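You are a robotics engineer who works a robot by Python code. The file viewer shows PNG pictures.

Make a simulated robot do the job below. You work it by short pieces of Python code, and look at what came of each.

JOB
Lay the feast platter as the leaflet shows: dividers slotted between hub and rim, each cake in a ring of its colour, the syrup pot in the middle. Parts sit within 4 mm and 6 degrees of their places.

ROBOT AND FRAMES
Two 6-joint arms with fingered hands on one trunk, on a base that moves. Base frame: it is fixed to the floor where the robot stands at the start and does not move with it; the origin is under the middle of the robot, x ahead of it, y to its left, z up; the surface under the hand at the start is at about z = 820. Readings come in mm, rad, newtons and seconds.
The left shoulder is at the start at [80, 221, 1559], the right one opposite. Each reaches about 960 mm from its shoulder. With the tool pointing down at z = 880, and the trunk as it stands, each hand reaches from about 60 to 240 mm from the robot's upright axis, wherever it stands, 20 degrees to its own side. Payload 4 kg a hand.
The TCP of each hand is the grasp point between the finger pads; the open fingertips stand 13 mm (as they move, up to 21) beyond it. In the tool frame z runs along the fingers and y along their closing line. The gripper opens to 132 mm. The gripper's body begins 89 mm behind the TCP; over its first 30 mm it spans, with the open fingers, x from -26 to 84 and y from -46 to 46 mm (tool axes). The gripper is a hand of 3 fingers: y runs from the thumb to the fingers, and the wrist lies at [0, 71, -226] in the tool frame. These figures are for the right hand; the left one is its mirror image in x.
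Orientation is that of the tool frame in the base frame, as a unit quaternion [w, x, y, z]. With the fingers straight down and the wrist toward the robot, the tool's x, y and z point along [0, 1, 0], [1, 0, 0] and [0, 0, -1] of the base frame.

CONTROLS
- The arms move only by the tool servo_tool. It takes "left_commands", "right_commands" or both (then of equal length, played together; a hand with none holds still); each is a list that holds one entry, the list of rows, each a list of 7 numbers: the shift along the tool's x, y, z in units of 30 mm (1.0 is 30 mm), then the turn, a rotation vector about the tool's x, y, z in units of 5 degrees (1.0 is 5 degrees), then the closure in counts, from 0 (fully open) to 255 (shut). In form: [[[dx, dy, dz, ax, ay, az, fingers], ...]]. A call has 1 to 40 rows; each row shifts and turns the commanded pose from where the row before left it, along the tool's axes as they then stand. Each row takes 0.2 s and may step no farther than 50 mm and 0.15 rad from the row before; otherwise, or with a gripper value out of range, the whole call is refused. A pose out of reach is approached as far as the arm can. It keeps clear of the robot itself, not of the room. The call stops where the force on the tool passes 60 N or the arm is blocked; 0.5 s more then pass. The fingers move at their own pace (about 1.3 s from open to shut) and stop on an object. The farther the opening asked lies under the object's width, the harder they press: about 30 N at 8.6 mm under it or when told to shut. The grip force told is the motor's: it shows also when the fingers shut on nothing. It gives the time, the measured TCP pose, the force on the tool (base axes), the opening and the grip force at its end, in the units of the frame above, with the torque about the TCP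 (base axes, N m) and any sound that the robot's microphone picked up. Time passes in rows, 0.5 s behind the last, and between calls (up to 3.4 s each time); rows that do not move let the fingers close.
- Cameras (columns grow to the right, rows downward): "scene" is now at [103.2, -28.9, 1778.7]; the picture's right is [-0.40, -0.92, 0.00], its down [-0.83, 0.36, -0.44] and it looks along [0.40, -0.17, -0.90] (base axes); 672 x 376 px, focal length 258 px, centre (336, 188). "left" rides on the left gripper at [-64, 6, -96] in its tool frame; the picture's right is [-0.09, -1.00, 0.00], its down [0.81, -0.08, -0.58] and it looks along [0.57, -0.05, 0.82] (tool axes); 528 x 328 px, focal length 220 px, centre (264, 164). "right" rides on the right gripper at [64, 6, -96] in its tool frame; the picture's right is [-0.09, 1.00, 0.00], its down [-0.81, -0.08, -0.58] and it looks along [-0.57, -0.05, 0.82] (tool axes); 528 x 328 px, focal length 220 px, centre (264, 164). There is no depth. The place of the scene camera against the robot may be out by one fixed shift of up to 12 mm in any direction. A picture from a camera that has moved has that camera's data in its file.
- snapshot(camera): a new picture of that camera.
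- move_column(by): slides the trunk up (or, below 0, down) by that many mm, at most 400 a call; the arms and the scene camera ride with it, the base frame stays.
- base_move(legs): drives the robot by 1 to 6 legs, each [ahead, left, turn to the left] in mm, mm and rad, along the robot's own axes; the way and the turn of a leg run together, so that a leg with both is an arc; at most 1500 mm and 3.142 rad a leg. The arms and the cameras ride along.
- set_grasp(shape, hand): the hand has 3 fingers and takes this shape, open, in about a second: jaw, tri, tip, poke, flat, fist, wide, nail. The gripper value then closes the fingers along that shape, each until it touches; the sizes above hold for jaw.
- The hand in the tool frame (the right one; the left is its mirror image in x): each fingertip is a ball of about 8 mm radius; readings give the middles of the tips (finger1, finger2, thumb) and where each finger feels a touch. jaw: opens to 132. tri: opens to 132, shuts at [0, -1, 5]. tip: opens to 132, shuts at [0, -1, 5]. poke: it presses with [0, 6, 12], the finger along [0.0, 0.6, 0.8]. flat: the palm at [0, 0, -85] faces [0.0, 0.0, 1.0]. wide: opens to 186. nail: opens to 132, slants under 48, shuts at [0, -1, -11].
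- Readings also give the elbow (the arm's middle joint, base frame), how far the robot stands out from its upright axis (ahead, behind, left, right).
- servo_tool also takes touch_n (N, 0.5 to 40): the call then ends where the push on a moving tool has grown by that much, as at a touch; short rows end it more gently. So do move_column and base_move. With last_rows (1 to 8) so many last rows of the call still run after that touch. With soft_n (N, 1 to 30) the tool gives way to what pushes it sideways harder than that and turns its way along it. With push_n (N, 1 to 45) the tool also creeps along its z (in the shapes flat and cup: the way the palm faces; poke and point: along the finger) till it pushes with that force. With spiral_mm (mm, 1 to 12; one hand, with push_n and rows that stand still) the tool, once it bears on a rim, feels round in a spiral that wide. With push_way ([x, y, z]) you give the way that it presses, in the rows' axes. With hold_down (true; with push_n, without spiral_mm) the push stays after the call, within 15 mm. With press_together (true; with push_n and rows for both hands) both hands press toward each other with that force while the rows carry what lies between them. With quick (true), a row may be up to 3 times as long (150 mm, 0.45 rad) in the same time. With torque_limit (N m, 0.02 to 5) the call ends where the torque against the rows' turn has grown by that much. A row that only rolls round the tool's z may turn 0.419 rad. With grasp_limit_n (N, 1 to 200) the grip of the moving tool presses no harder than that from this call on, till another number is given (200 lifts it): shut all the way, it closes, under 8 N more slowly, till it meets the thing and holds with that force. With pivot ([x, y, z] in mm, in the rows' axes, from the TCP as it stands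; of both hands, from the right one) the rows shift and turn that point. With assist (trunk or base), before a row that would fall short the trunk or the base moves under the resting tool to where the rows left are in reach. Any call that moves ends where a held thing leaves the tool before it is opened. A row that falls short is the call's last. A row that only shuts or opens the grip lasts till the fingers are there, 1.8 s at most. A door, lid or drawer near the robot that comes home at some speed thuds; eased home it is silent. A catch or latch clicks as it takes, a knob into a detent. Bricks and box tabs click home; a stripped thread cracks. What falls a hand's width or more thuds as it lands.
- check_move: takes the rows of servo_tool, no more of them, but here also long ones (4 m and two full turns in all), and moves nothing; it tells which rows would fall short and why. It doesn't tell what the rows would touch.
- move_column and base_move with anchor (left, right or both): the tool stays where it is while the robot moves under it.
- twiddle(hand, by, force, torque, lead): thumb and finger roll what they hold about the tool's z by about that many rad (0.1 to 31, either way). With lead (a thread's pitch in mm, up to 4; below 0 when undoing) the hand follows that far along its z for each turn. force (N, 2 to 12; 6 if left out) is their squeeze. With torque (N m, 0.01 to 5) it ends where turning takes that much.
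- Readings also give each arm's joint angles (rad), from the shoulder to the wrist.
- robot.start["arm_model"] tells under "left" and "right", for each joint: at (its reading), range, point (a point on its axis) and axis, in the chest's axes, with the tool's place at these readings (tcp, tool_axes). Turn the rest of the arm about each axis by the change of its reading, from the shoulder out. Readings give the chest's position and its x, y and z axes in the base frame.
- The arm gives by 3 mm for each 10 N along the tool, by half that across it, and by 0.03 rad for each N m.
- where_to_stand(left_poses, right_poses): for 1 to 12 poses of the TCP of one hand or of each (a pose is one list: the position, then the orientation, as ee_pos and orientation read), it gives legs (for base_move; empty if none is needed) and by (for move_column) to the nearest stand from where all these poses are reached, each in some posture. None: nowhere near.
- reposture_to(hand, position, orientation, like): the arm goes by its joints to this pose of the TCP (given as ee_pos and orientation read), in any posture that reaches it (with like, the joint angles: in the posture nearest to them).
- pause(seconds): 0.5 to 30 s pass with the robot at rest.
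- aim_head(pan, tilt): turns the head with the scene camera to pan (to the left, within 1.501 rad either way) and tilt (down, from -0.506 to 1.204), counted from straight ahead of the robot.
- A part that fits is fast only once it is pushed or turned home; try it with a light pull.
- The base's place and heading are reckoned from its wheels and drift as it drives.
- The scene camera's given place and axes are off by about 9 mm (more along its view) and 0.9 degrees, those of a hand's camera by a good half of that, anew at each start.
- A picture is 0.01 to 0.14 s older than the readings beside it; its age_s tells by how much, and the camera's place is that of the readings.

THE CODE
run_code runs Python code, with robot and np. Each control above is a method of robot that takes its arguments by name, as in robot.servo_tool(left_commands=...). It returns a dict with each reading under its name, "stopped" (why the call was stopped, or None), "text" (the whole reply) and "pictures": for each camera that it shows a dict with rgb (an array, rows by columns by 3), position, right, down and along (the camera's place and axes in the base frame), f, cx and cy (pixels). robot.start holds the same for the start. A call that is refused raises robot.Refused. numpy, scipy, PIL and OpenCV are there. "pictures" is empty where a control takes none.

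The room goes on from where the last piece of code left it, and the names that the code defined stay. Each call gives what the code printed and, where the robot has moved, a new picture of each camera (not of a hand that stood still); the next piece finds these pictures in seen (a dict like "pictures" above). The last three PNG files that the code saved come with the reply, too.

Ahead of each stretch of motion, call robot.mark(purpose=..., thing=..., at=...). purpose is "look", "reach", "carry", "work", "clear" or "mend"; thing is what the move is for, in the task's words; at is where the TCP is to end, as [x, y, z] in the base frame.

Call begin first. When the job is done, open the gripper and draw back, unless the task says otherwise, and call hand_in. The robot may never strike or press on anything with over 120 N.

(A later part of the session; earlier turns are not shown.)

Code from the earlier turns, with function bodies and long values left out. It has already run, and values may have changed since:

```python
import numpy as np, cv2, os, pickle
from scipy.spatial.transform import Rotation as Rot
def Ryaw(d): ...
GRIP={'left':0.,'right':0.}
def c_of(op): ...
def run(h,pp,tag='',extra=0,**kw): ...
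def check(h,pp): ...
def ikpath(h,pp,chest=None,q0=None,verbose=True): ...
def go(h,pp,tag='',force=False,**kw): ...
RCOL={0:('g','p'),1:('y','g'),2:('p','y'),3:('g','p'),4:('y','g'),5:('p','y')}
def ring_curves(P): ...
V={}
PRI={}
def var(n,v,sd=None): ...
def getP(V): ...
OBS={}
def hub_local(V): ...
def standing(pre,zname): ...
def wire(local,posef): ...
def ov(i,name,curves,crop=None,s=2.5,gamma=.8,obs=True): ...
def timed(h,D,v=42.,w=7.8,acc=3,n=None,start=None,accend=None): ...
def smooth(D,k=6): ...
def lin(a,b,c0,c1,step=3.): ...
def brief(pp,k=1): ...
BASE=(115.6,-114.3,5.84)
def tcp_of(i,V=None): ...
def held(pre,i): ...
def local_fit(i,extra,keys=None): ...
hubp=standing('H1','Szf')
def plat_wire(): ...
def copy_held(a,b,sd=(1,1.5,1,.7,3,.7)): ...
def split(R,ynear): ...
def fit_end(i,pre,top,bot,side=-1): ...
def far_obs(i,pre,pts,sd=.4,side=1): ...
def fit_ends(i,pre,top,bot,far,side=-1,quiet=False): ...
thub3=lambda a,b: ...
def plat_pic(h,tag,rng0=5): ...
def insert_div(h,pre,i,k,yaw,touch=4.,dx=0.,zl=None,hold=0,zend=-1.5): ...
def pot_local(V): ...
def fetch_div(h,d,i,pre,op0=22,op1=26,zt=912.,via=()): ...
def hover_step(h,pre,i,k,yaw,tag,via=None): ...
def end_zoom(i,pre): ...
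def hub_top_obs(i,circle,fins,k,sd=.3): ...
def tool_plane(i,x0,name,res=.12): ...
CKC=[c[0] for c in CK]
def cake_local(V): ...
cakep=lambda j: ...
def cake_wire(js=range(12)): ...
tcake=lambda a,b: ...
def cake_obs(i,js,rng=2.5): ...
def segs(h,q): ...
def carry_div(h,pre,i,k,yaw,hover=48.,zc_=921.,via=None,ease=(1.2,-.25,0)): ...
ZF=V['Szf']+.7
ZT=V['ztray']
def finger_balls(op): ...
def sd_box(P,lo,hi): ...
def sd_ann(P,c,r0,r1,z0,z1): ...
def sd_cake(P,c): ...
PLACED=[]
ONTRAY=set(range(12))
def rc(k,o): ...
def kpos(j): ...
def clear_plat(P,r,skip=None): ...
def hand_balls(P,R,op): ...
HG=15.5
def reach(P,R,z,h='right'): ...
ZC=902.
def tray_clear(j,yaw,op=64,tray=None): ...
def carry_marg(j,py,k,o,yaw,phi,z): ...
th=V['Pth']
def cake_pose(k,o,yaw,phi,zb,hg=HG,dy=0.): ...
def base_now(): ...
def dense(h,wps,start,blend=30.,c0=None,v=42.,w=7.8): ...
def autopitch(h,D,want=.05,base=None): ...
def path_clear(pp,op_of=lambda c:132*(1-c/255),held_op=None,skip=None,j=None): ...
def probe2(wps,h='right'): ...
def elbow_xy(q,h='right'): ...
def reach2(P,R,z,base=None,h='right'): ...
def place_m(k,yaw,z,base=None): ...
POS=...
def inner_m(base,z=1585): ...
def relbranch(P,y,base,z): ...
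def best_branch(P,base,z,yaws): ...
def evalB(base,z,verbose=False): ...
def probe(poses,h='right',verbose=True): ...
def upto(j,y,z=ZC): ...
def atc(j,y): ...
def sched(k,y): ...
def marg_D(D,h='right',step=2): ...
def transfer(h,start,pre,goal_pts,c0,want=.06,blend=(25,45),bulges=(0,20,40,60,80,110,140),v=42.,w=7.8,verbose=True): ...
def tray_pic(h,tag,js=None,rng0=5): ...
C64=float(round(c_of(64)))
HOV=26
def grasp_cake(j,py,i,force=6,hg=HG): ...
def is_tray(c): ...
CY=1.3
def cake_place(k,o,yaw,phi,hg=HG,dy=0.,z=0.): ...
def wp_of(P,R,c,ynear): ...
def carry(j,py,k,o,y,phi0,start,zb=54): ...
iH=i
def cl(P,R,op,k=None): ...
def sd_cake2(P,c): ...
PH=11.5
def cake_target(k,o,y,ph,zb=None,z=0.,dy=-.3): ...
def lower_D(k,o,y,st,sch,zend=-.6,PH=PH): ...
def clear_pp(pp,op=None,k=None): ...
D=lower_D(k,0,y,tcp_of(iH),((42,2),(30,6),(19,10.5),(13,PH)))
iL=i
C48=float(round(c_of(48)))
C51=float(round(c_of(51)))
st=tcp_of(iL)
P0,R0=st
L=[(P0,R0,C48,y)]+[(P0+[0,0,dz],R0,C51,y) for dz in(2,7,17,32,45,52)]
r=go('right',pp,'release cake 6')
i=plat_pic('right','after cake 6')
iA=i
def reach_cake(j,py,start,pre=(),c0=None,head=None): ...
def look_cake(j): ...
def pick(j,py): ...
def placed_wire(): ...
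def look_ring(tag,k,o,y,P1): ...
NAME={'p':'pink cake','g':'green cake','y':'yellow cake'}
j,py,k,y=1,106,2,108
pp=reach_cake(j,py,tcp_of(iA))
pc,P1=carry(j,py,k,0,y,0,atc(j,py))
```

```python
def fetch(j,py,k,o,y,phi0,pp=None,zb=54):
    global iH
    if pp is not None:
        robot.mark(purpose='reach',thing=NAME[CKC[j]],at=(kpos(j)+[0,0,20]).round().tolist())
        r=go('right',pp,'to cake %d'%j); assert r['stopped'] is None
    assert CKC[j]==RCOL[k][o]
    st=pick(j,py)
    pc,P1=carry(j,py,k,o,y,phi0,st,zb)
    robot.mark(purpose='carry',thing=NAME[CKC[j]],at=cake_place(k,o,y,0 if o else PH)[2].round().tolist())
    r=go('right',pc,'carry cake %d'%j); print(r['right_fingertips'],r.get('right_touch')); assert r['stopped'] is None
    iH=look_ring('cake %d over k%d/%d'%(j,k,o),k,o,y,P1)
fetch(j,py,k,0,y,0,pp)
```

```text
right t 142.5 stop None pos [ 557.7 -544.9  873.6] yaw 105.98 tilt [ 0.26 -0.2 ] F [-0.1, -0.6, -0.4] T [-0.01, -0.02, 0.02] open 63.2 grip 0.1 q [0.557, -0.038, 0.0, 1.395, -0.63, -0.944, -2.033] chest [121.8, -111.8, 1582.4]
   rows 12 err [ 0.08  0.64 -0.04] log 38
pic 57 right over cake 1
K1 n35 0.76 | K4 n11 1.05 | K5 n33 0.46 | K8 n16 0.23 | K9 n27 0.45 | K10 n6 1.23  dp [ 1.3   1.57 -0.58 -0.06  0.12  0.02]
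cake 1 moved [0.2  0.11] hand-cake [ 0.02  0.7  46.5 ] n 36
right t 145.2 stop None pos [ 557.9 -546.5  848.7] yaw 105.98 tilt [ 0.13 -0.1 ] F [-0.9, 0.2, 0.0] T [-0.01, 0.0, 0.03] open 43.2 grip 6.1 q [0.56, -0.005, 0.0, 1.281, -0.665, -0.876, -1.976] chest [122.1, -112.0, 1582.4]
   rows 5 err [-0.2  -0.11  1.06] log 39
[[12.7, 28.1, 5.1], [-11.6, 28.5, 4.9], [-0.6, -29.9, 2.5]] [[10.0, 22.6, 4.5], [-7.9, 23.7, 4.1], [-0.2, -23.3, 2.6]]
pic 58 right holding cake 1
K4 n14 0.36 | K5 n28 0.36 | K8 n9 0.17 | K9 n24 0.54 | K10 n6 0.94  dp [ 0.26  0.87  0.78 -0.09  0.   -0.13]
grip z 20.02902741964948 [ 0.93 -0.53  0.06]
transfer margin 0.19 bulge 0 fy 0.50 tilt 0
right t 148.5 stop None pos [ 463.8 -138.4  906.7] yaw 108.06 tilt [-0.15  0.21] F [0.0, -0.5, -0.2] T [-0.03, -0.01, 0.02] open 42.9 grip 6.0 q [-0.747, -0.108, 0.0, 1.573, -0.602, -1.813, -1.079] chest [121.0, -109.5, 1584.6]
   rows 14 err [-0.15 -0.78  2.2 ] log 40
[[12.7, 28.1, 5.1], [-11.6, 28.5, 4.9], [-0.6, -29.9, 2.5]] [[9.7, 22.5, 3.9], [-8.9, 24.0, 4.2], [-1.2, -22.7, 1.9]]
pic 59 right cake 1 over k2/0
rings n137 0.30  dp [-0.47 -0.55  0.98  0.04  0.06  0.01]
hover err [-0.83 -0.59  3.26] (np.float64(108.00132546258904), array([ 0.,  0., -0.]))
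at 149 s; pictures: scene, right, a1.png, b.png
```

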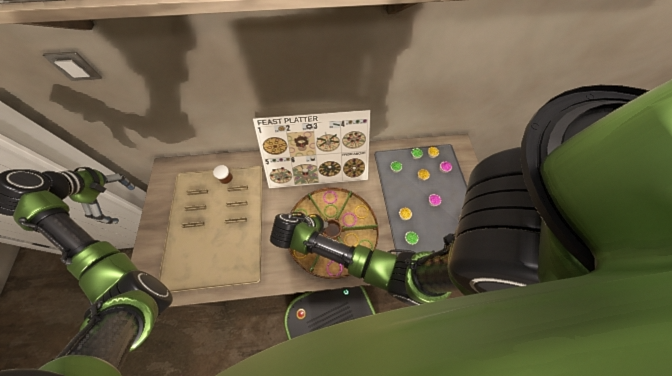

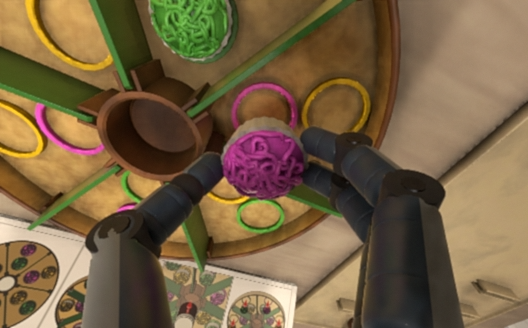

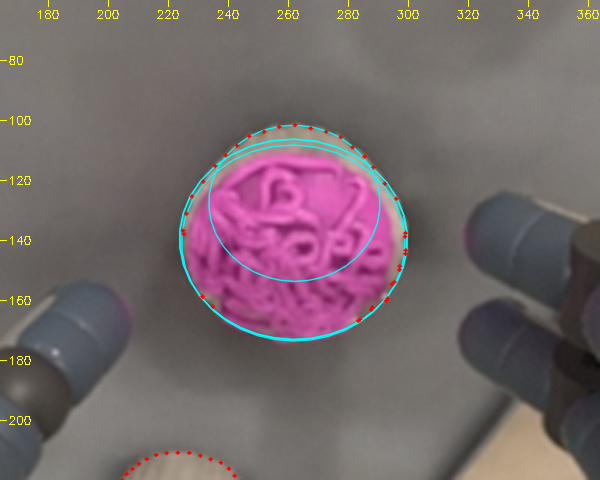

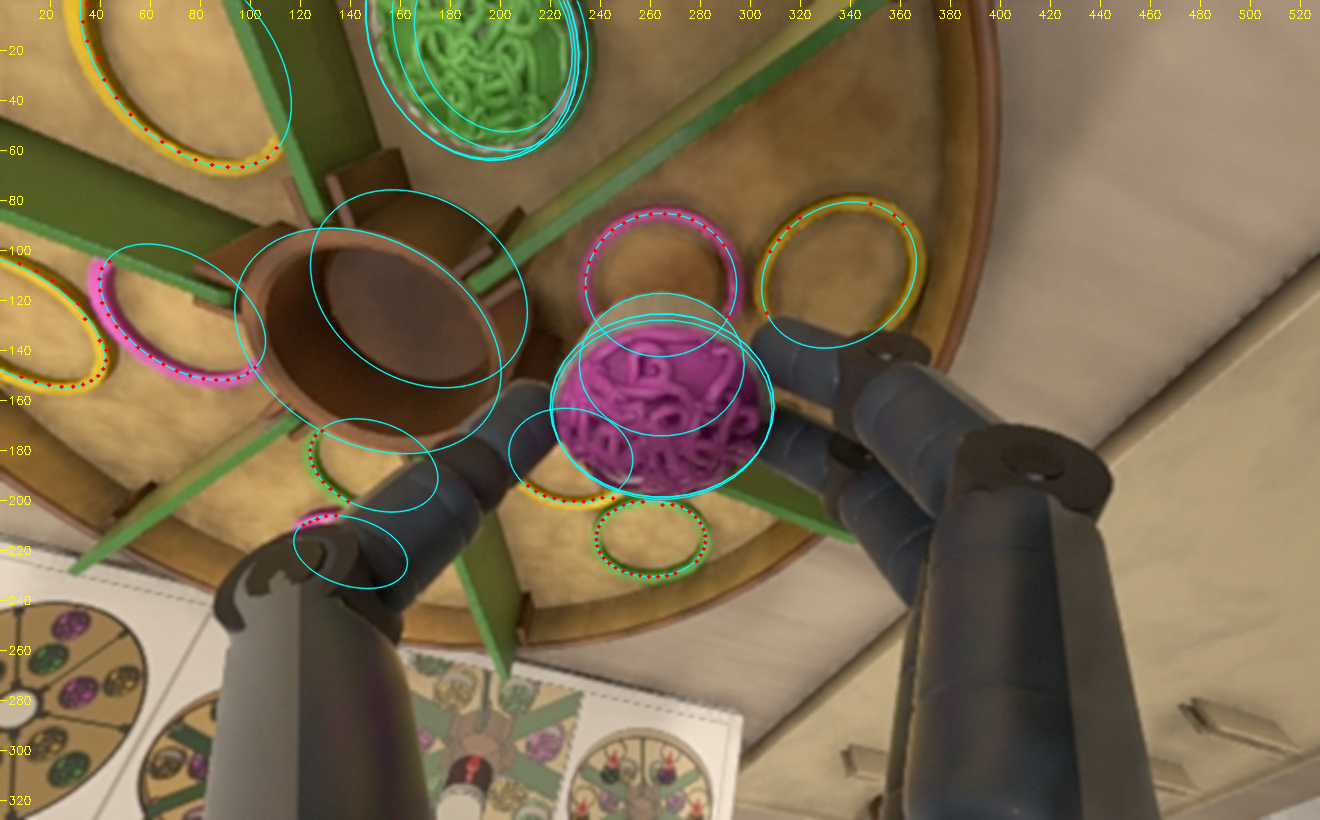

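```python
def cake_target(k,o,y,ph,zb=None,z=0.,dy=None):
    if dy is None: dy=0. if o else -.9
    oc,T,P,R=cake_place(k,o,y,ph,dy=dy,z=z)
    if zb is not None: oc=oc+[0,0,ZF+zb-oc[2]]
    ol=np.array([V['Cx'],V['Cy'],V['Cz']]); return oc-R@ol,R
SCH0=((42,2),(30,6),(19,10.5),(13,PH))
def plan_lower(k,o,y,st,sch):
    D=lower_D(k,o,y,st,sch,zend=-1.,PH=0 if o else PH)
    return timed('right',D,v=5,w=2,acc=1,accend=3)
def lower(k,o,y,sch):
    global iL
    pp=plan_lower(k,o,y,tcp_of(iH),sch); print('lower clear:',clear_pp(pp,42.5))
    r=go('right',pp,'lower k%d/%d'%(k,o),touch_n=2.); print(r['right_fingertips'],r.get('right_touch'))
    iL=plat_pic('right','in k%d/%d'%(k,o),3); e=tcp_of(iL)[0]-cake_target(k,o,y,0 if o else PH)[0]
    print('set err',e,cl(*tcp_of(iL),42.5))
    ov(iL,'c.png',ring_curves(getP(V))+wire(cake_local,held('C',iL)),crop=(164,60,364,220),s=3,obs=False)
    assert np.hypot(*e[:2])<2.2 and -2.5<e[2]<1.8
    return tcp_of(iL)
def release_D(st,y,rise,copen=C51):
    """rise: list of (dz, change of lean in degrees about the tool's x, shift along the closing line)"""
    P0,R0=st; yv=np.array([np.cos(np.radians(y)),np.sin(np.radians(y)),0]); ax=np.cross([0,0,1],yv)
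    return [(P0+[0,0,dz]+dy*yv,Rot.from_rotvec(ax*np.radians(dp)).as_matrix()@R0) for dz,dp,dy in rise]
def join(pp1,pp2): return pp1[0],pp1[1]+pp2[1]
def leave_to(st,y,rise,j,py,copen=C51,c1=C48):
    W=release_D(st,y,rise); L=[(st[0],st[1],c1,y)]+[(P,R,copen,y) for P,R in W]
    if j is None: return (st,L)
    P,R=W[-1]; yy,t=split(R,y); pre=[(np.r_[P[:2],ZC+4],yy,copen,t*.8)] if P[2]<ZC-4 else []
    goal=[(kpos(j)+[0,0,20+HOV+26],py,C64),(kpos(j)+[0,0,20+HOV],py,C64)]
    D=transfer('right',(P,R),pre,goal,copen,blend=(14,40))
    return join((st,L),timed('right',D,acc=2))
RISE0=((2,0,0),(7,0,0),(17,0,0),(30,0,0))
pl=plan_lower(2,0,108,tcp_of(iH),SCH0); print(clear_pp(pl,42.5))
pn=leave_to(pl[1][-1][:2],108,RISE0,10,54); brief(pn); print(path_clear(pn,j=10))
print([(a,round(tray_clear(10,a),1)) for a in range(20,91,10)])
for y1 in(50,54,58):
  for sch in(((54,-8),(42,-4),(30,2),(18,8.5),(12,PH),(4,PH)),):
    print(y1,[round(reach2(*cake_pose(1,0,y1,ph,zb)[2:],1584)[0],3) for zb,ph in sch])
    for zb,ph in sch: print('   ',zb,ph,cl(*cake_pose(1,0,y1,ph,zb)[2:],42.5),'| open',cl(*cake_pose(1,0,y1,ph,zb)[2:],51))
```

```text
hub 3.9 fins 7.4 div 10.9 ring 0.8 floor 4.4
transfer margin 0.10 bulge 0 fy 0.50 tilt 11
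[(463, -134, 854, 108, 11), (463, -134, 856, 108, 11), (463, -134, 861, 108, 11), (463, -134, 871, 108, 11), (463, -134, 884, 108, 11), (463, -140, 900, 107, 10), (463, -178, 905, 102, 8), (462, -216, 905, 96, 7), (462, -254, 904, 91, 6), (462, -292, 903, 85, 5), (462, -330, 903, 80, 4), (461, -369, 902, 74, 3), (461, -407, 901, 69, 3), (461, -445, 901, 63, 2), (460, -483, 900, 58, 1), (460, -510, 889, 54, 0), (460, -511, 874, 54, 0)]
hub 0.9 fins 5.8 div 9.3 ring -0.6 floor 3.9
[(20, np.float64(28.7)), (30, np.float64(35.7)), (40, np.float64(43.3)), (50, np.float64(51.2)), (60, np.float64(59.0)), (70, np.float64(64.5)), (80, np.float64(59.8)), (90, np.float64(53.7))]
50 [np.float64(0.026), np.float64(0.015), np.float64(-0.003), np.float64(0.011), np.float64(0.046), np.float64(0.094)]
    54 -8  | open 
    42 -4  | open 
    30 2 hub 8.9 | open hub 5.3 fins 8.2
    18 8.5 hub 7.7 | open hub 4.2 fins 7.1
    12 11.5 hub 7.8 fins 9.0 ring 8.8 | open hub 4.4 fins 7.0 ring 7.8
    4 11.5 hub 5.1 fins 7.1 ring 1.0 floor 5.2 | open hub 1.9 fins 5.2 div 8.8 ring -0.2 floor 4.4
54 [np.float64(0.039), np.float64(0.028), np.float64(0.009), np.float64(0.02), np.float64(0.051), np.float64(0.096)]
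    54 -8  | open 
    42 -4  | open 
    30 2 fins 8.8 | open hub 5.7 fins 6.5
    18 8.5 hub 8.0 fins 7.5 | open hub 4.6 fins 5.3 div 8.7
    12 11.5 hub 8.1 fins 7.4 ring 8.7 | open hub 4.8 fins 5.2 div 8.7 ring 7.8
    4 11.5 hub 5.4 fins 5.4 div 8.9 ring 0.7 floor 5.2 | open hub 2.3 fins 3.3 div 6.8 ring -0.2 floor 4.4
58 [np.float64(0.055), np.float64(0.043), np.float64(0.023), np.float64(0.03), np.float64(0.057), np.float64(0.1)]
    54 -8  | open 
    42 -4  | open 
    30 2 fins 7.3 | open hub 6.3 fins 5.0 div 7.7
    18 8.5 hub 8.6 fins 6.0 | open hub 5.3 fins 3.6 div 6.9
    12 11.5 hub 8.7 fins 5.9 ring 8.6 | open hub 5.5 fins 3.5 div 7.0 ring 7.8
    4 11.5 hub 6.0 fins 3.8 div 7.2 ring 0.6 floor 5.2 | open hub 3.0 fins 1.5 div 5.0 ring -0.2 floor 4.4
at 149 s; pictures: none, as the robot has not moved
```

```python
def plan_lower(k,o,y,st,sch):
    D=lower_D(k,o,y,st,sch,zend=-.7,PH=0 if o else PH)
    return timed('right',D,v=5,w=2,acc=1,accend=3)
C47=float(round(c_of(47)))
st=lower(2,0,108,SCH0)
pn=leave_to(st,108,RISE0,10,55,c1=C47); print(path_clear(pn,j=10))
robot.mark(purpose='clear',thing='pink cake',at=(st[0]+[0,0,45]).round().tolist())
def leave(pn,k,o,j,nrel=5):
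    """release and travel; one flowing call"""
    robot.mark(purpose='reach',thing=NAME[CKC[j]],at=(kpos(j)+[0,0,20]).round().tolist())
    r=go('right',pn,'release k%d/%d, to cake %d'%(k,o,j)); PLACED.append((k,o)); assert r['stopped'] is None
# let go and rise as one stretch, then travel as the next
def release_and_go(st,k,o,y,rise,j,py,copen=C51,c1=C47):
    pn=leave_to(st,y,rise,j,py,copen,c1); t=check('right',pn)
    if 'would fall short' in t: print(t); ikpath('right',pn); raise RuntimeError('short')
    print('leave clear:',path_clear(pn,j=j))
    robot.mark(purpose='clear',thing=NAME[RCOL[k][o]],at=st[0].round().tolist())
    r=run('right',(st,pn[1][:1]),'open k%d/%d'%(k,o)); PLACED.append((k,o)); assert r['right_opening']>44.5 and r['stopped'] is None
    robot.mark(purpose='reach',thing=NAME[CKC[j]],at=(kpos(j)+[0,0,20]).round().tolist())
    r=go('right',(st,pn[1][1:]),'to cake %d'%j); assert r['stopped'] is None
release_and_go(st,2,0,108,RISE0,10,55)
j,py,k,y=10,55,1,55
SCH1=((42,-5.5),(30,.5),(18,8),(12,PH))
pc,P1=carry(j,py,k,0,y,-10,atc(j,py)); brief(pc)
probe([atc(j,py)]+[x[:2] for x in pc[1]]+[cake_pose(k,0,y,ph,zb)[2:] for zb,ph in SCH1+((4,PH),)])
print([round(reach2(*x[:2],base_now()[3],base_now()[:3])[0],3) for x in pc[1]])
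```

```text
lower clear: hub 4.0 fins 7.5 div 11.0 ring 1.1 floor 4.7
right t 151.3 stop None pos [ 463.  -131.7  854.4] yaw 108.15 tilt [  3.55 -10.63] F [-0.6, 0.6, 0.3] T [0.03, -0.02, 0.03] open 42.9 grip 6.0 q [-0.862, 0.037, 0.0, 1.196, -0.695, -1.808, -0.881] chest [121.0, -109.4, 1584.6]
   rows 12 err [0.14 2.55 0.55] log 41
[[12.7, 28.1, 5.1], [-11.6, 28.5, 4.9], [-0.6, -29.9, 2.5]] [[9.4, 23.4, 3.7], [-8.2, 23.9, 3.9], [-1.4, -23.1, 1.9]]
pic 60 right in k2/0
rings n64 0.80  dp [-0.73 -0.75 -0.23  0.16 -0.07  0.01]
set err [ 0.3   1.09 -0.19] hub 4.9 fins 7.5 ring 1.4 floor 5.3
transfer margin 0.11 bulge 0 fy 0.50 tilt 11
hub 1.9 fins 5.9 div 9.4 ring 0.4 floor 4.9
transfer margin 0.11 bulge 0 fy 0.50 tilt 11
leave clear: hub 1.9 fins 5.9 div 9.4 ring 0.4 floor 4.9
right t 152.0 stop None pos [ 462.9 -131.7  854.3] yaw 108.15 tilt [  3.55 -10.63] F [0.2, -0.2, -1.2] T [-0.04, 0.03, -0.03] open 45.4 grip 0.1 q [-0.862, 0.037, 0.0, 1.196, -0.695, -1.808, -0.881] chest [121.0, -109.4, 1584.6]
   rows 1 err [-0.26  1.46 -0.06] log 42
right t 155.7 stop None pos [ 458.2 -511.3  874.6] yaw 54.83 tilt [-0.11  0.03] F [0.3, 0.0, -1.1] T [-0.01, 0.02, -0.03] open 62.6 grip 0.1 q [0.541, -0.154, 0.0, 1.515, -0.686, -1.52, -1.304] chest [121.2, -110.9, 1585.1]
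   rows 16 err [-2.08 -0.01  0.96] log 43
transfer margin 0.07 bulge 0 fy 0.50 tilt 10
[(460, -511, 862, 55, 0), (461, -510, 889, 55, 0), (469, -475, 906, 55, 1), (478, -434, 906, 55, 2), (487, -393, 905, 55, 3), (497, -352, 905, 55, 5), (506, -311, 905, 55, 6), (515, -271, 905, 55, 7), (525, -230, 904, 55, 8), (532, -195, 904, 55, 9), (538, -172, 904, 55, 10), (540, -160, 904, 55, 10)]
every row is in reach
[np.float64(0.515), np.float64(0.447), np.float64(0.349), np.float64(0.282), np.float64(0.22), np.float64(0.167), np.float64(0.125), np.float64(0.094), np.float64(0.076), np.float64(0.07), np.float64(0.071), np.float64(0.073)]
at 156 s; pictures: scene, right, c.png
```

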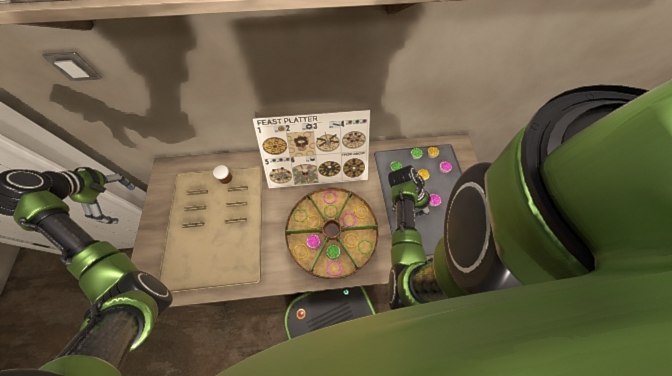

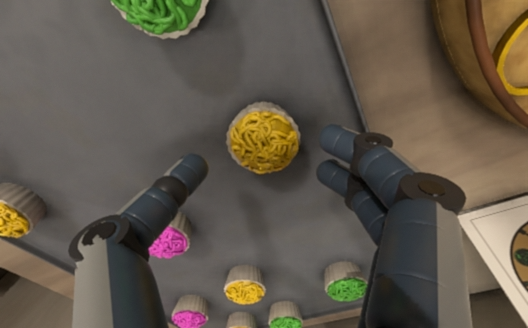

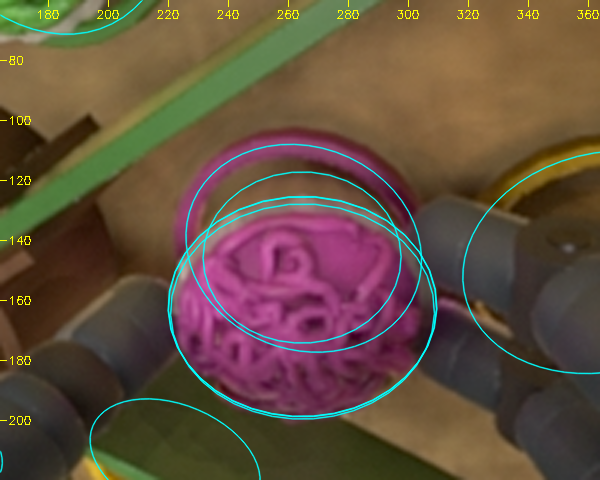

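```python
fetch(j,py,k,0,y,-10)
pl=plan_lower(k,0,y,tcp_of(iH),SCH1); brief(pl); print(clear_pp(pl,42.5)); print(check('right',pl)[:300])
print([round(reach2(*x[:2],base_now()[3],base_now()[:3])[0],3) for x in pl[1]]); ikpath('right',pl)
```

```text
pic 61 right over cake 10
K0 n29 0.47 | K2 n14 0.21 | K4 n19 0.30 | K5 n26 0.28 | K7 n13 0.68 | K8 n16 0.25 | K9 n20 0.28 | K10 n25 0.47 | K11 n17 0.37  dp [ 0.43  0.85  0.52 -0.04  0.02  0.01]
cake 10 moved [0.09 0.11] hand-cake [-0.47 -0.45 47.27] n 24
right t 158.3 stop None pos [ 460.  -511.4  847.3] yaw 54.83 tilt [-0.14 -0.07] F [-0.4, -0.4, -0.1] T [0.0, 0.03, -0.01] open 42.8 grip 6.3 q [0.539, -0.124, 0.0, 1.403, -0.693, -1.456, -1.25] chest [121.2, -110.9, 1585.1]
   rows 5 err [ 0.21  0.6  -0.34] log 44
[[12.0, 28.6, 5.1], [-12.2, 29.1, 5.7], [0.4, -28.9, 4.1]] [[10.2, 22.5, 4.1], [-7.7, 22.7, 3.3], [0.4, -22.5, 2.0]]
pic 62 right holding cake 10
K0 n17 0.32 | K2 n15 0.51 | K5 n17 0.32 | K7 n12 0.81 | K9 n26 0.43 | K11 n7 0.30 | K4 n9 0.87  dp [-0.01 -0.89  0.13  0.07  0.04 -0.02]
grip z 20.261701068998093 [ 1.01 -0.26  0.52]
transfer margin 0.07 bulge 0 fy 0.50 tilt 10
right t 161.3 stop None pos [ 539.1 -159.4  905.2] yaw 55.06 tilt [6.03 8.51] F [0.1, -0.3, -0.5] T [0.01, 0.0, -0.02] open 42.4 grip 5.9 q [-0.407, 0.014, 0.0, 1.463, -0.236, -1.937, -0.485] chest [121.8, -110.5, 1584.6]
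   rows 12 err [-1.37  0.67  1.23] log 45
[[12.0, 28.6, 5.1], [-12.2, 29.1, 5.7], [-0.3, -29.6, 3.8]] [[10.3, 22.9, 3.7], [-8.2, 23.5, 3.9], [-0.3, -22.7, 2.2]]
pic 63 right cake 10 over k1/0
rings n128 0.32  dp [-0.65 -0.93  0.15 -0.01  0.17 -0.09]
hover err [-1.62 -0.43  1.62] (np.float64(55.02837087378454), array([ 0.15, -0.1 ,  0.  ]))
[(540, -160, 901, 55, 9), (540, -160, 896, 55, 7), (541, -160, 892, 55, 5), (541, -159, 888, 55, 3), (542, -159, 884, 55, 1), (542, -158, 880, 55, 1), (542, -157, 877, 55, 3), (543, -157, 874, 55, 5), (543, -156, 871, 55, 7), (544, -156, 868, 55, 9), (544, -155, 864, 55, 10), (544, -155, 859, 55, 11), (544, -155, 856, 55, 11), (544, -155, 854, 55, 11)]
hub 4.7 fins 4.4 div 7.9 ring 0.6 floor 5.0
every row is in reach
right fingertips at the last pose, as now bent (base frame): [[551.0, -124.0, 842.0], [570.0, -138.0, 842.0], [527.0, -179.0, 855.0]]
[np.float64(0.061), np.float64(0.054), np.float64(0.045), np.float64(0.036), np.float64(0.029), np.float64(0.023), np.float64(0.018), np.float64(0.016), np.float64(0.017), np.float64(0.023), np.float64(0.039), np.float64(0.064), np.float64(0.082), np.float64(0.091)]
ik: rows 14 maxerr 0.0 bad [] margins [1.38 1.19 0.65 2.55 0.01 2.52] max dq [0.01 0.04 0.09 0.01 0.02 0.02]
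at 161 s; pictures: scene, right, a10.png, b.png
```

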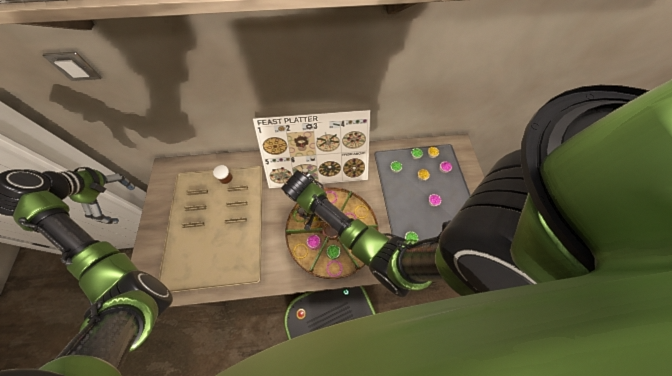

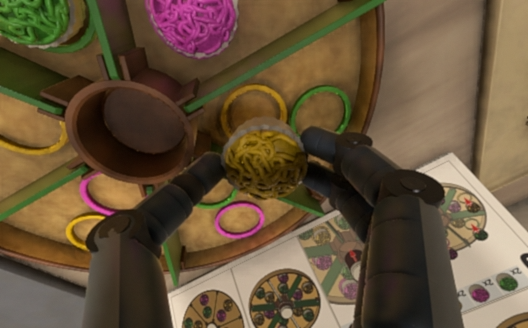

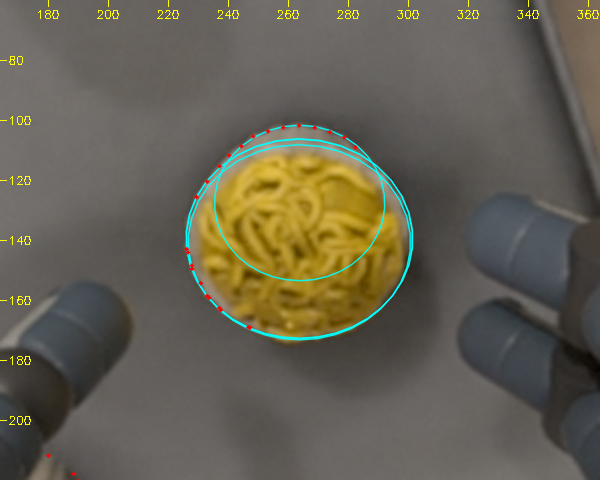

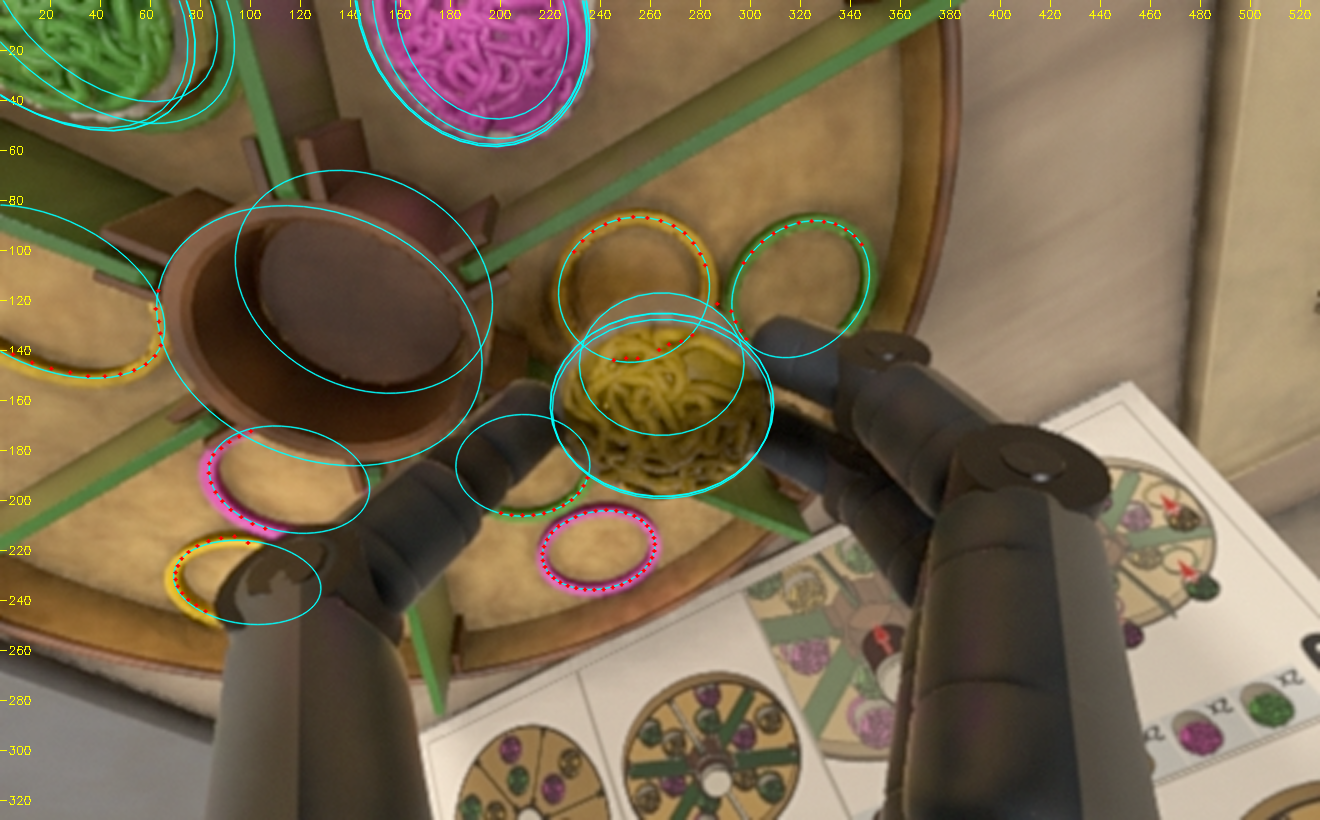

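```python
st=lower(1,0,55,SCH1)
def rise_from(k,y,sch):
    P0,R0=cake_target(k,0,y,PH); yv=np.array([np.cos(np.radians(y)),np.sin(np.radians(y)),0]); out=[(2,0,0)]
    for zb,ph in sch[::-1]:
        P,R=cake_target(k,0,y,ph,zb); out.append(((P-P0)[2],ph-PH,(P-P0)@yv))
    return out
RISE1=rise_from(1,55,((54,-10),)+SCH1); print(np.round(RISE1,1))
for P,R in release_D(st,55,RISE1): print(cl(P,R,51,(1,0)),round(reach2(P,R,base_now()[3],base_now()[:3])[0],3))
print([(a,round(tray_clear(7,a),1)) for a in range(0,41,10)])
pn=leave_to(st,55,RISE1,7,20,c1=C47); brief(pn); print(path_clear(pn,j=7)); print(check('right',pn)[:300])
for y0 in(-24,-22,-20):
    print(y0,[round(reach2(*cake_pose(0,0,y0,ph,zb)[2:],1584)[0],3) for zb,ph in ((54,-10),)+SCH1+((4,PH),)],cl(*cake_pose(0,0,y0,PH,4)[2:],51))
pc,P1=carry(7,20,0,0,-22,-10,atc(7,20)); brief(pc)
probe([x[:2] for x in pn[1]]+[atc(7,20)]+[x[:2] for x in pc[1]]+[cake_pose(0,0,-22,ph,zb)[2:] for zb,ph in SCH1+((4,PH),)])
```

```text
lower clear: hub 4.7 fins 4.4 div 7.9 ring 0.6 floor 5.0
right t 164.5 stop None pos [ 545.  -153.5  852.1] yaw 55.13 tilt [-6.47 -9.56] F [-0.4, 0.2, -0.5] T [0.0, -0.01, 0.0] open 42.4 grip 5.7 q [-0.494, 0.412, 0.0, 0.667, -0.305, -1.927, -0.34] chest [122.4, -108.9, 1585.1]
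   rows 14 err [ 0.68  1.06 -1.98] log 46
[[12.0, 28.6, 5.1], [-12.2, 29.1, 5.7], [0.1, -29.0, 4.4]] [[9.4, 23.3, 3.8], [-8.5, 22.6, 4.0], [-0.1, -23.6, 2.0]]
pic 64 right in k1/0
rings n56 0.41  dp [-1.07 -0.59 -0.89 -0.02 -0.05  0.01]
set err [ 0.48  0.78 -1.83] hub 5.3 fins 4.8 div 8.2 ring -0.7 floor 3.7
[[  2.    0.    0. ]
 [  7.8   0.    0. ]
 [ 14.   -3.5  -1.4]
 [ 26.  -11.   -4.3]
 [ 37.8 -17.   -6.3]
 [ 49.4 -21.5  -7.7]]
hub 2.8 fins 3.2 div 6.7 ring 0.4 floor 4.8 thumb/cake 1.3 fing/cake 4.7 0.088
hub 4.5 fins 4.6 div 8.1 ring 6.2 thumb/cake 6.3 fing/cake 3.6 0.056
hub 4.0 fins 4.2 div 7.7 fing/cake 4.7 0.028
hub 4.3 fins 4.8 div 7.9 0.031
hub 8.4 0.056
 0.077
[(0, 99), (10, 99), (20, 99), (30, 99), (40, 99)]
transfer margin 0.06 bulge 0 fy 0.50 tilt 10
[(545, -154, 853, 55, 12), (545, -154, 855, 55, 12), (545, -154, 861, 55, 12), (544, -155, 867, 55, 8), (542, -157, 879, 55, 0), (541, -159, 891, 55, 5), (540, -160, 902, 55, 10), (531, -178, 902, 53, 10), (512, -214, 902, 49, 10), (493, -250, 902, 46, 9), (474, -286, 901, 42, 8), (455, -322, 901, 38, 6), (436, -358, 901, 34, 5), (417, -394, 900, 30, 3), (398, -430, 900, 27, 2), (379, -466, 900, 23, 1), (365, -492, 890, 20, 0), (364, -493, 874, 20, 0)]
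hub 2.4 fins 2.8 div 6.4 ring -1.3 floor 3.2
every row is in reach
right fingertips at the last pose, as now bent (base frame): [[386.0, -472.0, 867.0], [394.0, -494.0, 867.0], [336.0, -503.0, 868.0]]
-24 [np.float64(0.115), np.float64(0.093), np.float64(0.064), np.float64(0.047), np.float64(0.059), np.float64(0.094)] hub 2.6 fins 2.6 div 6.1 ring -0.2 floor 4.4
-22 [np.float64(0.105), np.float64(0.083), np.float64(0.055), np.float64(0.039), np.float64(0.053), np.float64(0.089)] hub 2.2 fins 3.5 div 7.0 ring -0.2 floor 4.4
-20 [np.float64(0.096), np.float64(0.074), np.float64(0.046), np.float64(0.032), np.float64(0.047), np.float64(0.084)] hub 2.0 fins 4.4 div 8.0 ring -0.2 floor 4.4
transfer margin 0.05 bulge 0 fy 0.50 tilt 13
[(364, -493, 860, 20, 0), (365, -493, 886, 20, 0), (383, -469, 905, 16, 3), (406, -438, 906, 11, 7), (429, -408, 905, 6, 10), (452, -377, 905, 1, 11), (475, -347, 905, -4, 12), (498, -316, 905, -9, 13), (522, -286, 904, -14, 13), (541, -260, 904, -18, 12), (555, -242, 904, -21, 10), (561, -234, 904, -22, 10)]
every row is in reach
at 165 s; pictures: scene, right, c.png
```

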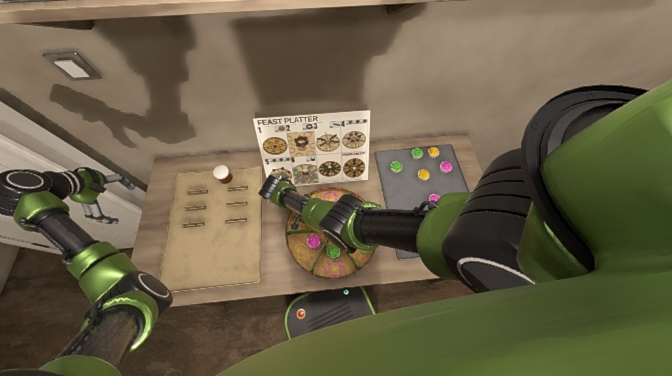

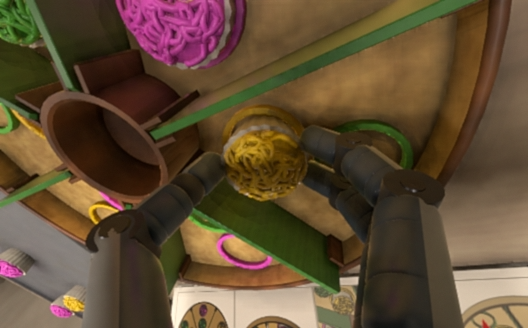

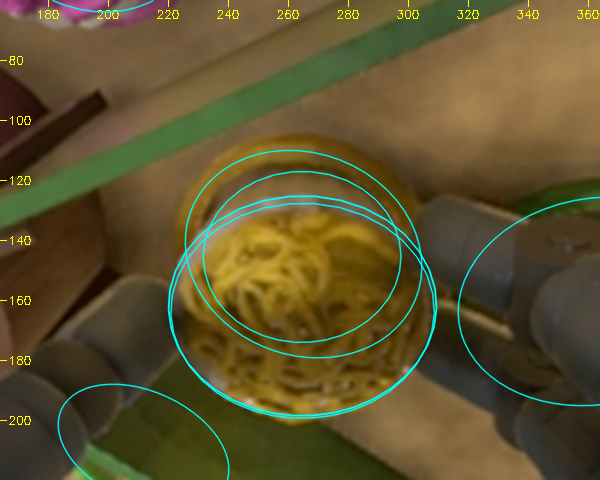

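```python
release_and_go(st,1,0,55,RISE1,7,20)
j,py,k,y=7,20,0,-22
fetch(j,py,k,0,y,-9)
pl=plan_lower(k,0,y,tcp_of(iH),SCH1); brief(pl); print(clear_pp(pl,42.5)); print(check('right',pl)[:300])
print([round(reach2(*x[:2],base_now()[3],base_now()[:3])[0],3) for x in pl[1]])
```

```text
transfer margin 0.06 bulge 0 fy 0.50 tilt 10
leave clear: hub 2.4 fins 2.8 div 6.4 ring -1.3 floor 3.2
right t 165.3 stop None pos [ 545.1 -153.4  852.3] yaw 55.13 tilt [-6.47 -9.56] F [-0.3, 0.7, 0.0] T [0.04, 0.0, 0.0] open 46.0 grip 0.0 q [-0.494, 0.41, 0.0, 0.668, -0.305, -1.927, -0.34] chest [122.4, -109.0, 1585.1]
   rows 1 err [ 0.3   0.38 -0.65] log 47
right t 169.2 stop None pos [ 363.  -492.4  872.7] yaw 19.79 tilt [0.2  0.28] F [0.3, 0.5, 0.0] T [0.0, 0.04, 0.03] open 63.4 grip 0.1 q [0.721, -0.286, 0.0, 1.625, -0.56, -1.751, -0.949] chest [122.3, -109.1, 1585.4]
   rows 17 err [-1.2   0.72 -0.94] log 48
pic 65 right over cake 7
K2 n32 0.34 | K3 n18 0.20 | K5 n21 0.29 | K7 n37 0.44 | K11 n24 0.31 | K0 n8 0.53  dp [ 0.36 -0.73  0.81  0.1   0.06  0.02]
cake 7 moved [0.01 0.34] hand-cake [-0.38 -0.06 46.1 ] n 36
right t 171.7 stop None pos [ 363.2 -493.2  845.5] yaw 20.36 tilt [ 0.09 -0.07] F [0.7, -0.1, 0.4] T [0.01, 0.0, 0.03] open 42.2 grip 5.3 q [0.719, -0.26, 0.0, 1.52, -0.56, -1.681, -0.913] chest [122.2, -109.1, 1585.4]
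   rows 4 err [-0.08 -0.07 -2.14] log 49
[[11.8, 28.9, 5.6], [-12.2, 29.6, 4.6], [-0.6, -28.7, 4.7]] [[9.8, 22.9, 3.9], [-8.0, 24.1, 4.1], [-0.6, -21.8, 2.8]]
pic 66 right holding cake 7
K2 n26 0.32 | K3 n16 0.39 | K4 n12 0.35 | K5 n7 0.45 | K11 n20 0.31  dp [ 0.28 -0.1   0.18 -0.07 -0.04 -0.02]
grip z 19.43402857851413 [ 0.37 -1.18 -1.13]
transfer margin 0.06 bulge 0 fy 0.50 tilt 13
right t 174.7 stop None pos [ 561.6 -232.5  902.6] yaw -22.33 tilt [ 8.53 -3.49] F [0.1, -1.0, -0.7] T [-0.03, -0.01, 0.0] open 41.7 grip 6.1 q [-0.103, 0.009, 0.0, 1.459, 0.309, -1.913, 0.628] chest [122.2, -109.5, 1584.7]
   rows 12 err [ 0.07  1.22 -1.45] log 50
[[11.8, 28.9, 5.6], [-12.2, 29.6, 4.6], [-0.6, -28.7, 4.7]] [[10.4, 22.9, 3.8], [-8.0, 23.2, 4.0], [0.1, -21.6, 1.9]]
pic 67 right cake 7 over k0/0
rings n93 0.25  dp [ 0.38  1.09 -1.56  0.02  0.08  0.  ]
hover err [-0.34  0.86 -1.31] (np.float64(-22.14942640601633), array([-0.06, -0.15,  0.  ]))
[(561, -233, 898, -22, 8), (562, -234, 894, -22, 6), (562, -234, 889, -22, 4), (563, -234, 885, -22, 2), (563, -234, 882, -22, 0), (564, -235, 879, -22, 1), (564, -235, 876, -22, 3), (565, -235, 873, -22, 5), (566, -235, 870, -22, 7), (566, -236, 866, -22, 9), (567, -236, 862, -22, 11), (567, -236, 858, -22, 11), (567, -236, 855, -22, 11), (567, -236, 853, -22, 11)]
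hub 4.1 fins 4.7 div 8.1 ring -0.1 floor 4.2
every row is in reach
right fingertips at the last pose, as now bent (base frame): [[597.0, -235.0, 843.0], [588.0, -258.0, 843.0], [540.0, -225.0, 855.0]]
[np.float64(0.089), np.float64(0.083), np.float64(0.074), np.float64(0.065), np.float64(0.057), np.float64(0.05), np.float64(0.043), np.float64(0.039), np.float64(0.037), np.float64(0.039), np.float64(0.048), np.float64(0.067), np.float64(0.081), np.float64(0.088)]
at 175 s; pictures: scene, right, a7.png, b.png
```

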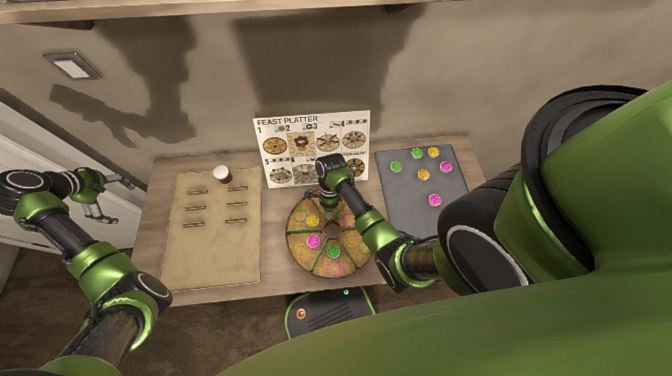

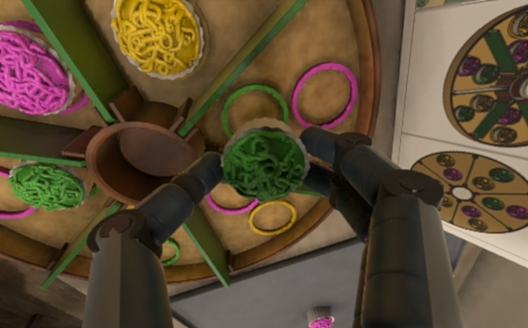

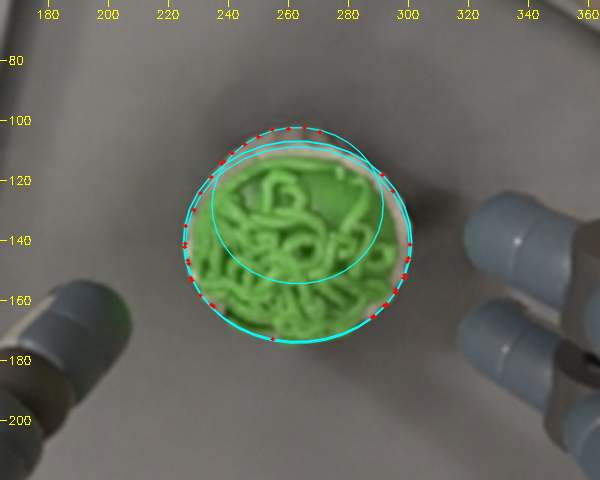

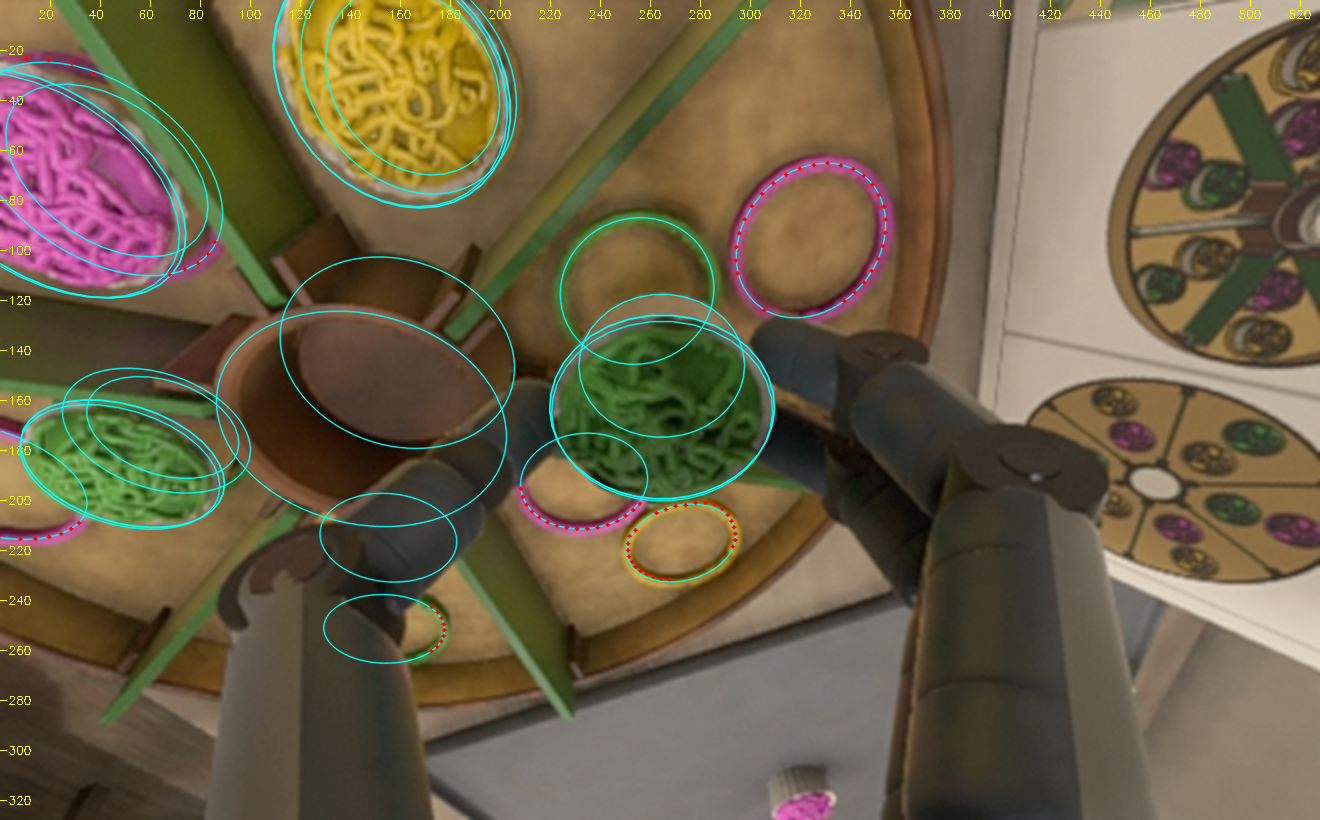

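```python
st=lower(0,0,-22,SCH1)
PL0=list(PLACED); PLACED[:]=[(k_,0) for k_ in range(6)]
# clearance at the outer rings by yaw, held and opened
for k_ in(0,):
    a=th+60*k_
    for d in range(50,131,10):
        P,R=cake_place(k_,1,a+d,0)[2:]; print(d,cl(P,R,42.5),'| open',cl(P,R,50))
PLACED[:]=PL0
for k_ in range(6): POS[k_]={d:[cake_pose(k_,0,th+60*k_+d,ph,zb)[2:] for zb,ph in ((54,0),(30,6),(13,PH),(4,PH))] for d in(-5,0,5)}
def table(base,z):
    print('stand',np.round(base,1),z,'k4 inner',{d:round(min(reach2(P,R,z,base)[0] for P,R in POS[4][d]),2) for d in POS[4]},'k5 inner',round(min(reach2(P,R,z,base)[0] for P,R in POS[5][0]),2))
    f=lambda P:''.join(('#' if m>.1 else '+' if m>.03 else '.') for m in [min(reach2(P+[0,0,20],Ryaw(y),z,base)[0],reach2(np.r_[P[:2],ZC+4],Ryaw(y),z,base)[0]) for y in range(-220,201,10)])
    for j_ in sorted(ONTRAY): print('%2d %s'%(j_,CKC[j_]),f(kpos(j_)))
    for k_ in range(6): print('k%d %s'%(k_,RCOL[k_][1]),f(rc(k_,1)),round(th+60*k_+90),round(th+60*k_-90))
    print('     '+''.join('%-5d'%y for y in range(-220,201,50)))
table((BASE[0],BASE[1],-14),1440); table((BASE[0],BASE[1],-8),1480)
```

```text
lower clear: hub 4.1 fins 4.7 div 8.1 ring -0.1 floor 4.2
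right t 177.9 stop None pos [ 569.  -235.7  852.3] yaw -22.20 tilt [-10.55   4.04] F [0.7, 0.4, -0.2] T [0.01, 0.02, 0.02] open 41.6 grip 6.0 q [0.005, 0.339, 0.0, 0.785, 0.396, -1.932, 0.464] chest [123.0, -110.8, 1585.8]
   rows 14 err [ 1.65  0.37 -0.97] log 51
[[11.8, 28.9, 5.6], [-12.2, 29.6, 4.6], [-0.6, -28.7, 4.7]] [[10.3, 22.7, 4.8], [-7.9, 24.2, 3.7], [-0.8, -21.5, 2.5]]
pic 68 right in k0/0
rings n69 1.10  dp [-1.2   1.67  0.02 -0.18  0.01 -0.13]
set err [ 0.42 -0.4  -0.12] hub 4.7 fins 5.0 div 8.5 ring 0.3 floor 4.7
50 rim -7.0 ring 2.7 floor 7.0 | open rim -9.4 ring 4.0 floor 7.0
60 rim -4.9 ring 2.7 floor 7.0 | open rim -6.4 ring 4.0 floor 7.0
70 rim -1.4 ring 2.7 floor 7.0 | open rim -3.0 ring 4.0 floor 7.0
80 rim 2.8 ring 2.7 floor 7.0 | open rim 1.6 ring 4.0 floor 7.0
90 rim 7.8 ring 2.7 floor 7.0 | open rim 7.0 ring 4.0 floor 7.0
100 ring 2.7 floor 7.0 | open ring 4.0 floor 7.0
110 rim 6.4 ring 2.7 floor 7.0 | open rim 4.6 ring 4.0 floor 7.0
120 rim 1.5 ring 2.7 floor 7.0 cakes 5.8 | open rim -0.5 ring 4.0 floor 7.0 cakes 6.0
130 rim -2.5 ring 2.7 floor 7.0 cakes 0.5 | open rim -4.9 ring 4.0 floor 7.0 cakes 0.1
stand [ 115.6 -114.3  -14. ] 1440 k4 inner {-5: np.float64(0.36), 0: np.float64(0.36), 5: np.float64(0.34)} k5 inner 0.01
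 0 p .#######....................#######+.######
 2 p .#########................+########+.######
 3 p #######+.................########..########
 4 g +.#####.........................####+.#####
 5 g #+.###########+...........+##########+.####
 8 y ..#+..............................##..#+...
 9 y ..##########+............+##########..#####
11 y ########+................########+.+#######
k0 p #####.+#########...............+#########.+ 76 -104
k1 g ######..#########+...............#########. 136 -44
k2 y #######+.+########.................+####### 196 16
k3 p #######+.########+.................+####### 256 76
k4 g ####+.########..................+#######+.# 316 136
k5 y ###+.+#######+.................+#######+.+# 376 196
     -220 -170 -120 -70  -20  30   80   130  180  
stand [ 115.6 -114.3   -8. ] 1480 k4 inner {-5: np.float64(0.27), 0: np.float64(0.23), 5: np.float64(0.2)} k5 inner 0.09
 0 p .######......................######..######
 2 p .#########+..............+#########..######
 3 p #######+...............+#########.+########
 4 g +.####..........................####+.####.
 5 g #..############...........###########..####
 8 y ...........................................
 9 y ..###########+..........+###########..#####
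11 y ########+..............+#########+.########
k0 p #####.+#########+.............+##########.+ 76 -104
k1 g ######+.##########+.............+#########+ 136 -44
k2 y ########..#########...............+######## 196 16
k3 p ########.#########+................######## 256 76
k4 g ####+.########+................+########+.# 316 136
k5 y ###+.#########+...............+########+.## 376 196
     -220 -170 -120 -70  -20  30   80   130  180
at 178 s; pictures: scene, right, c.png
```

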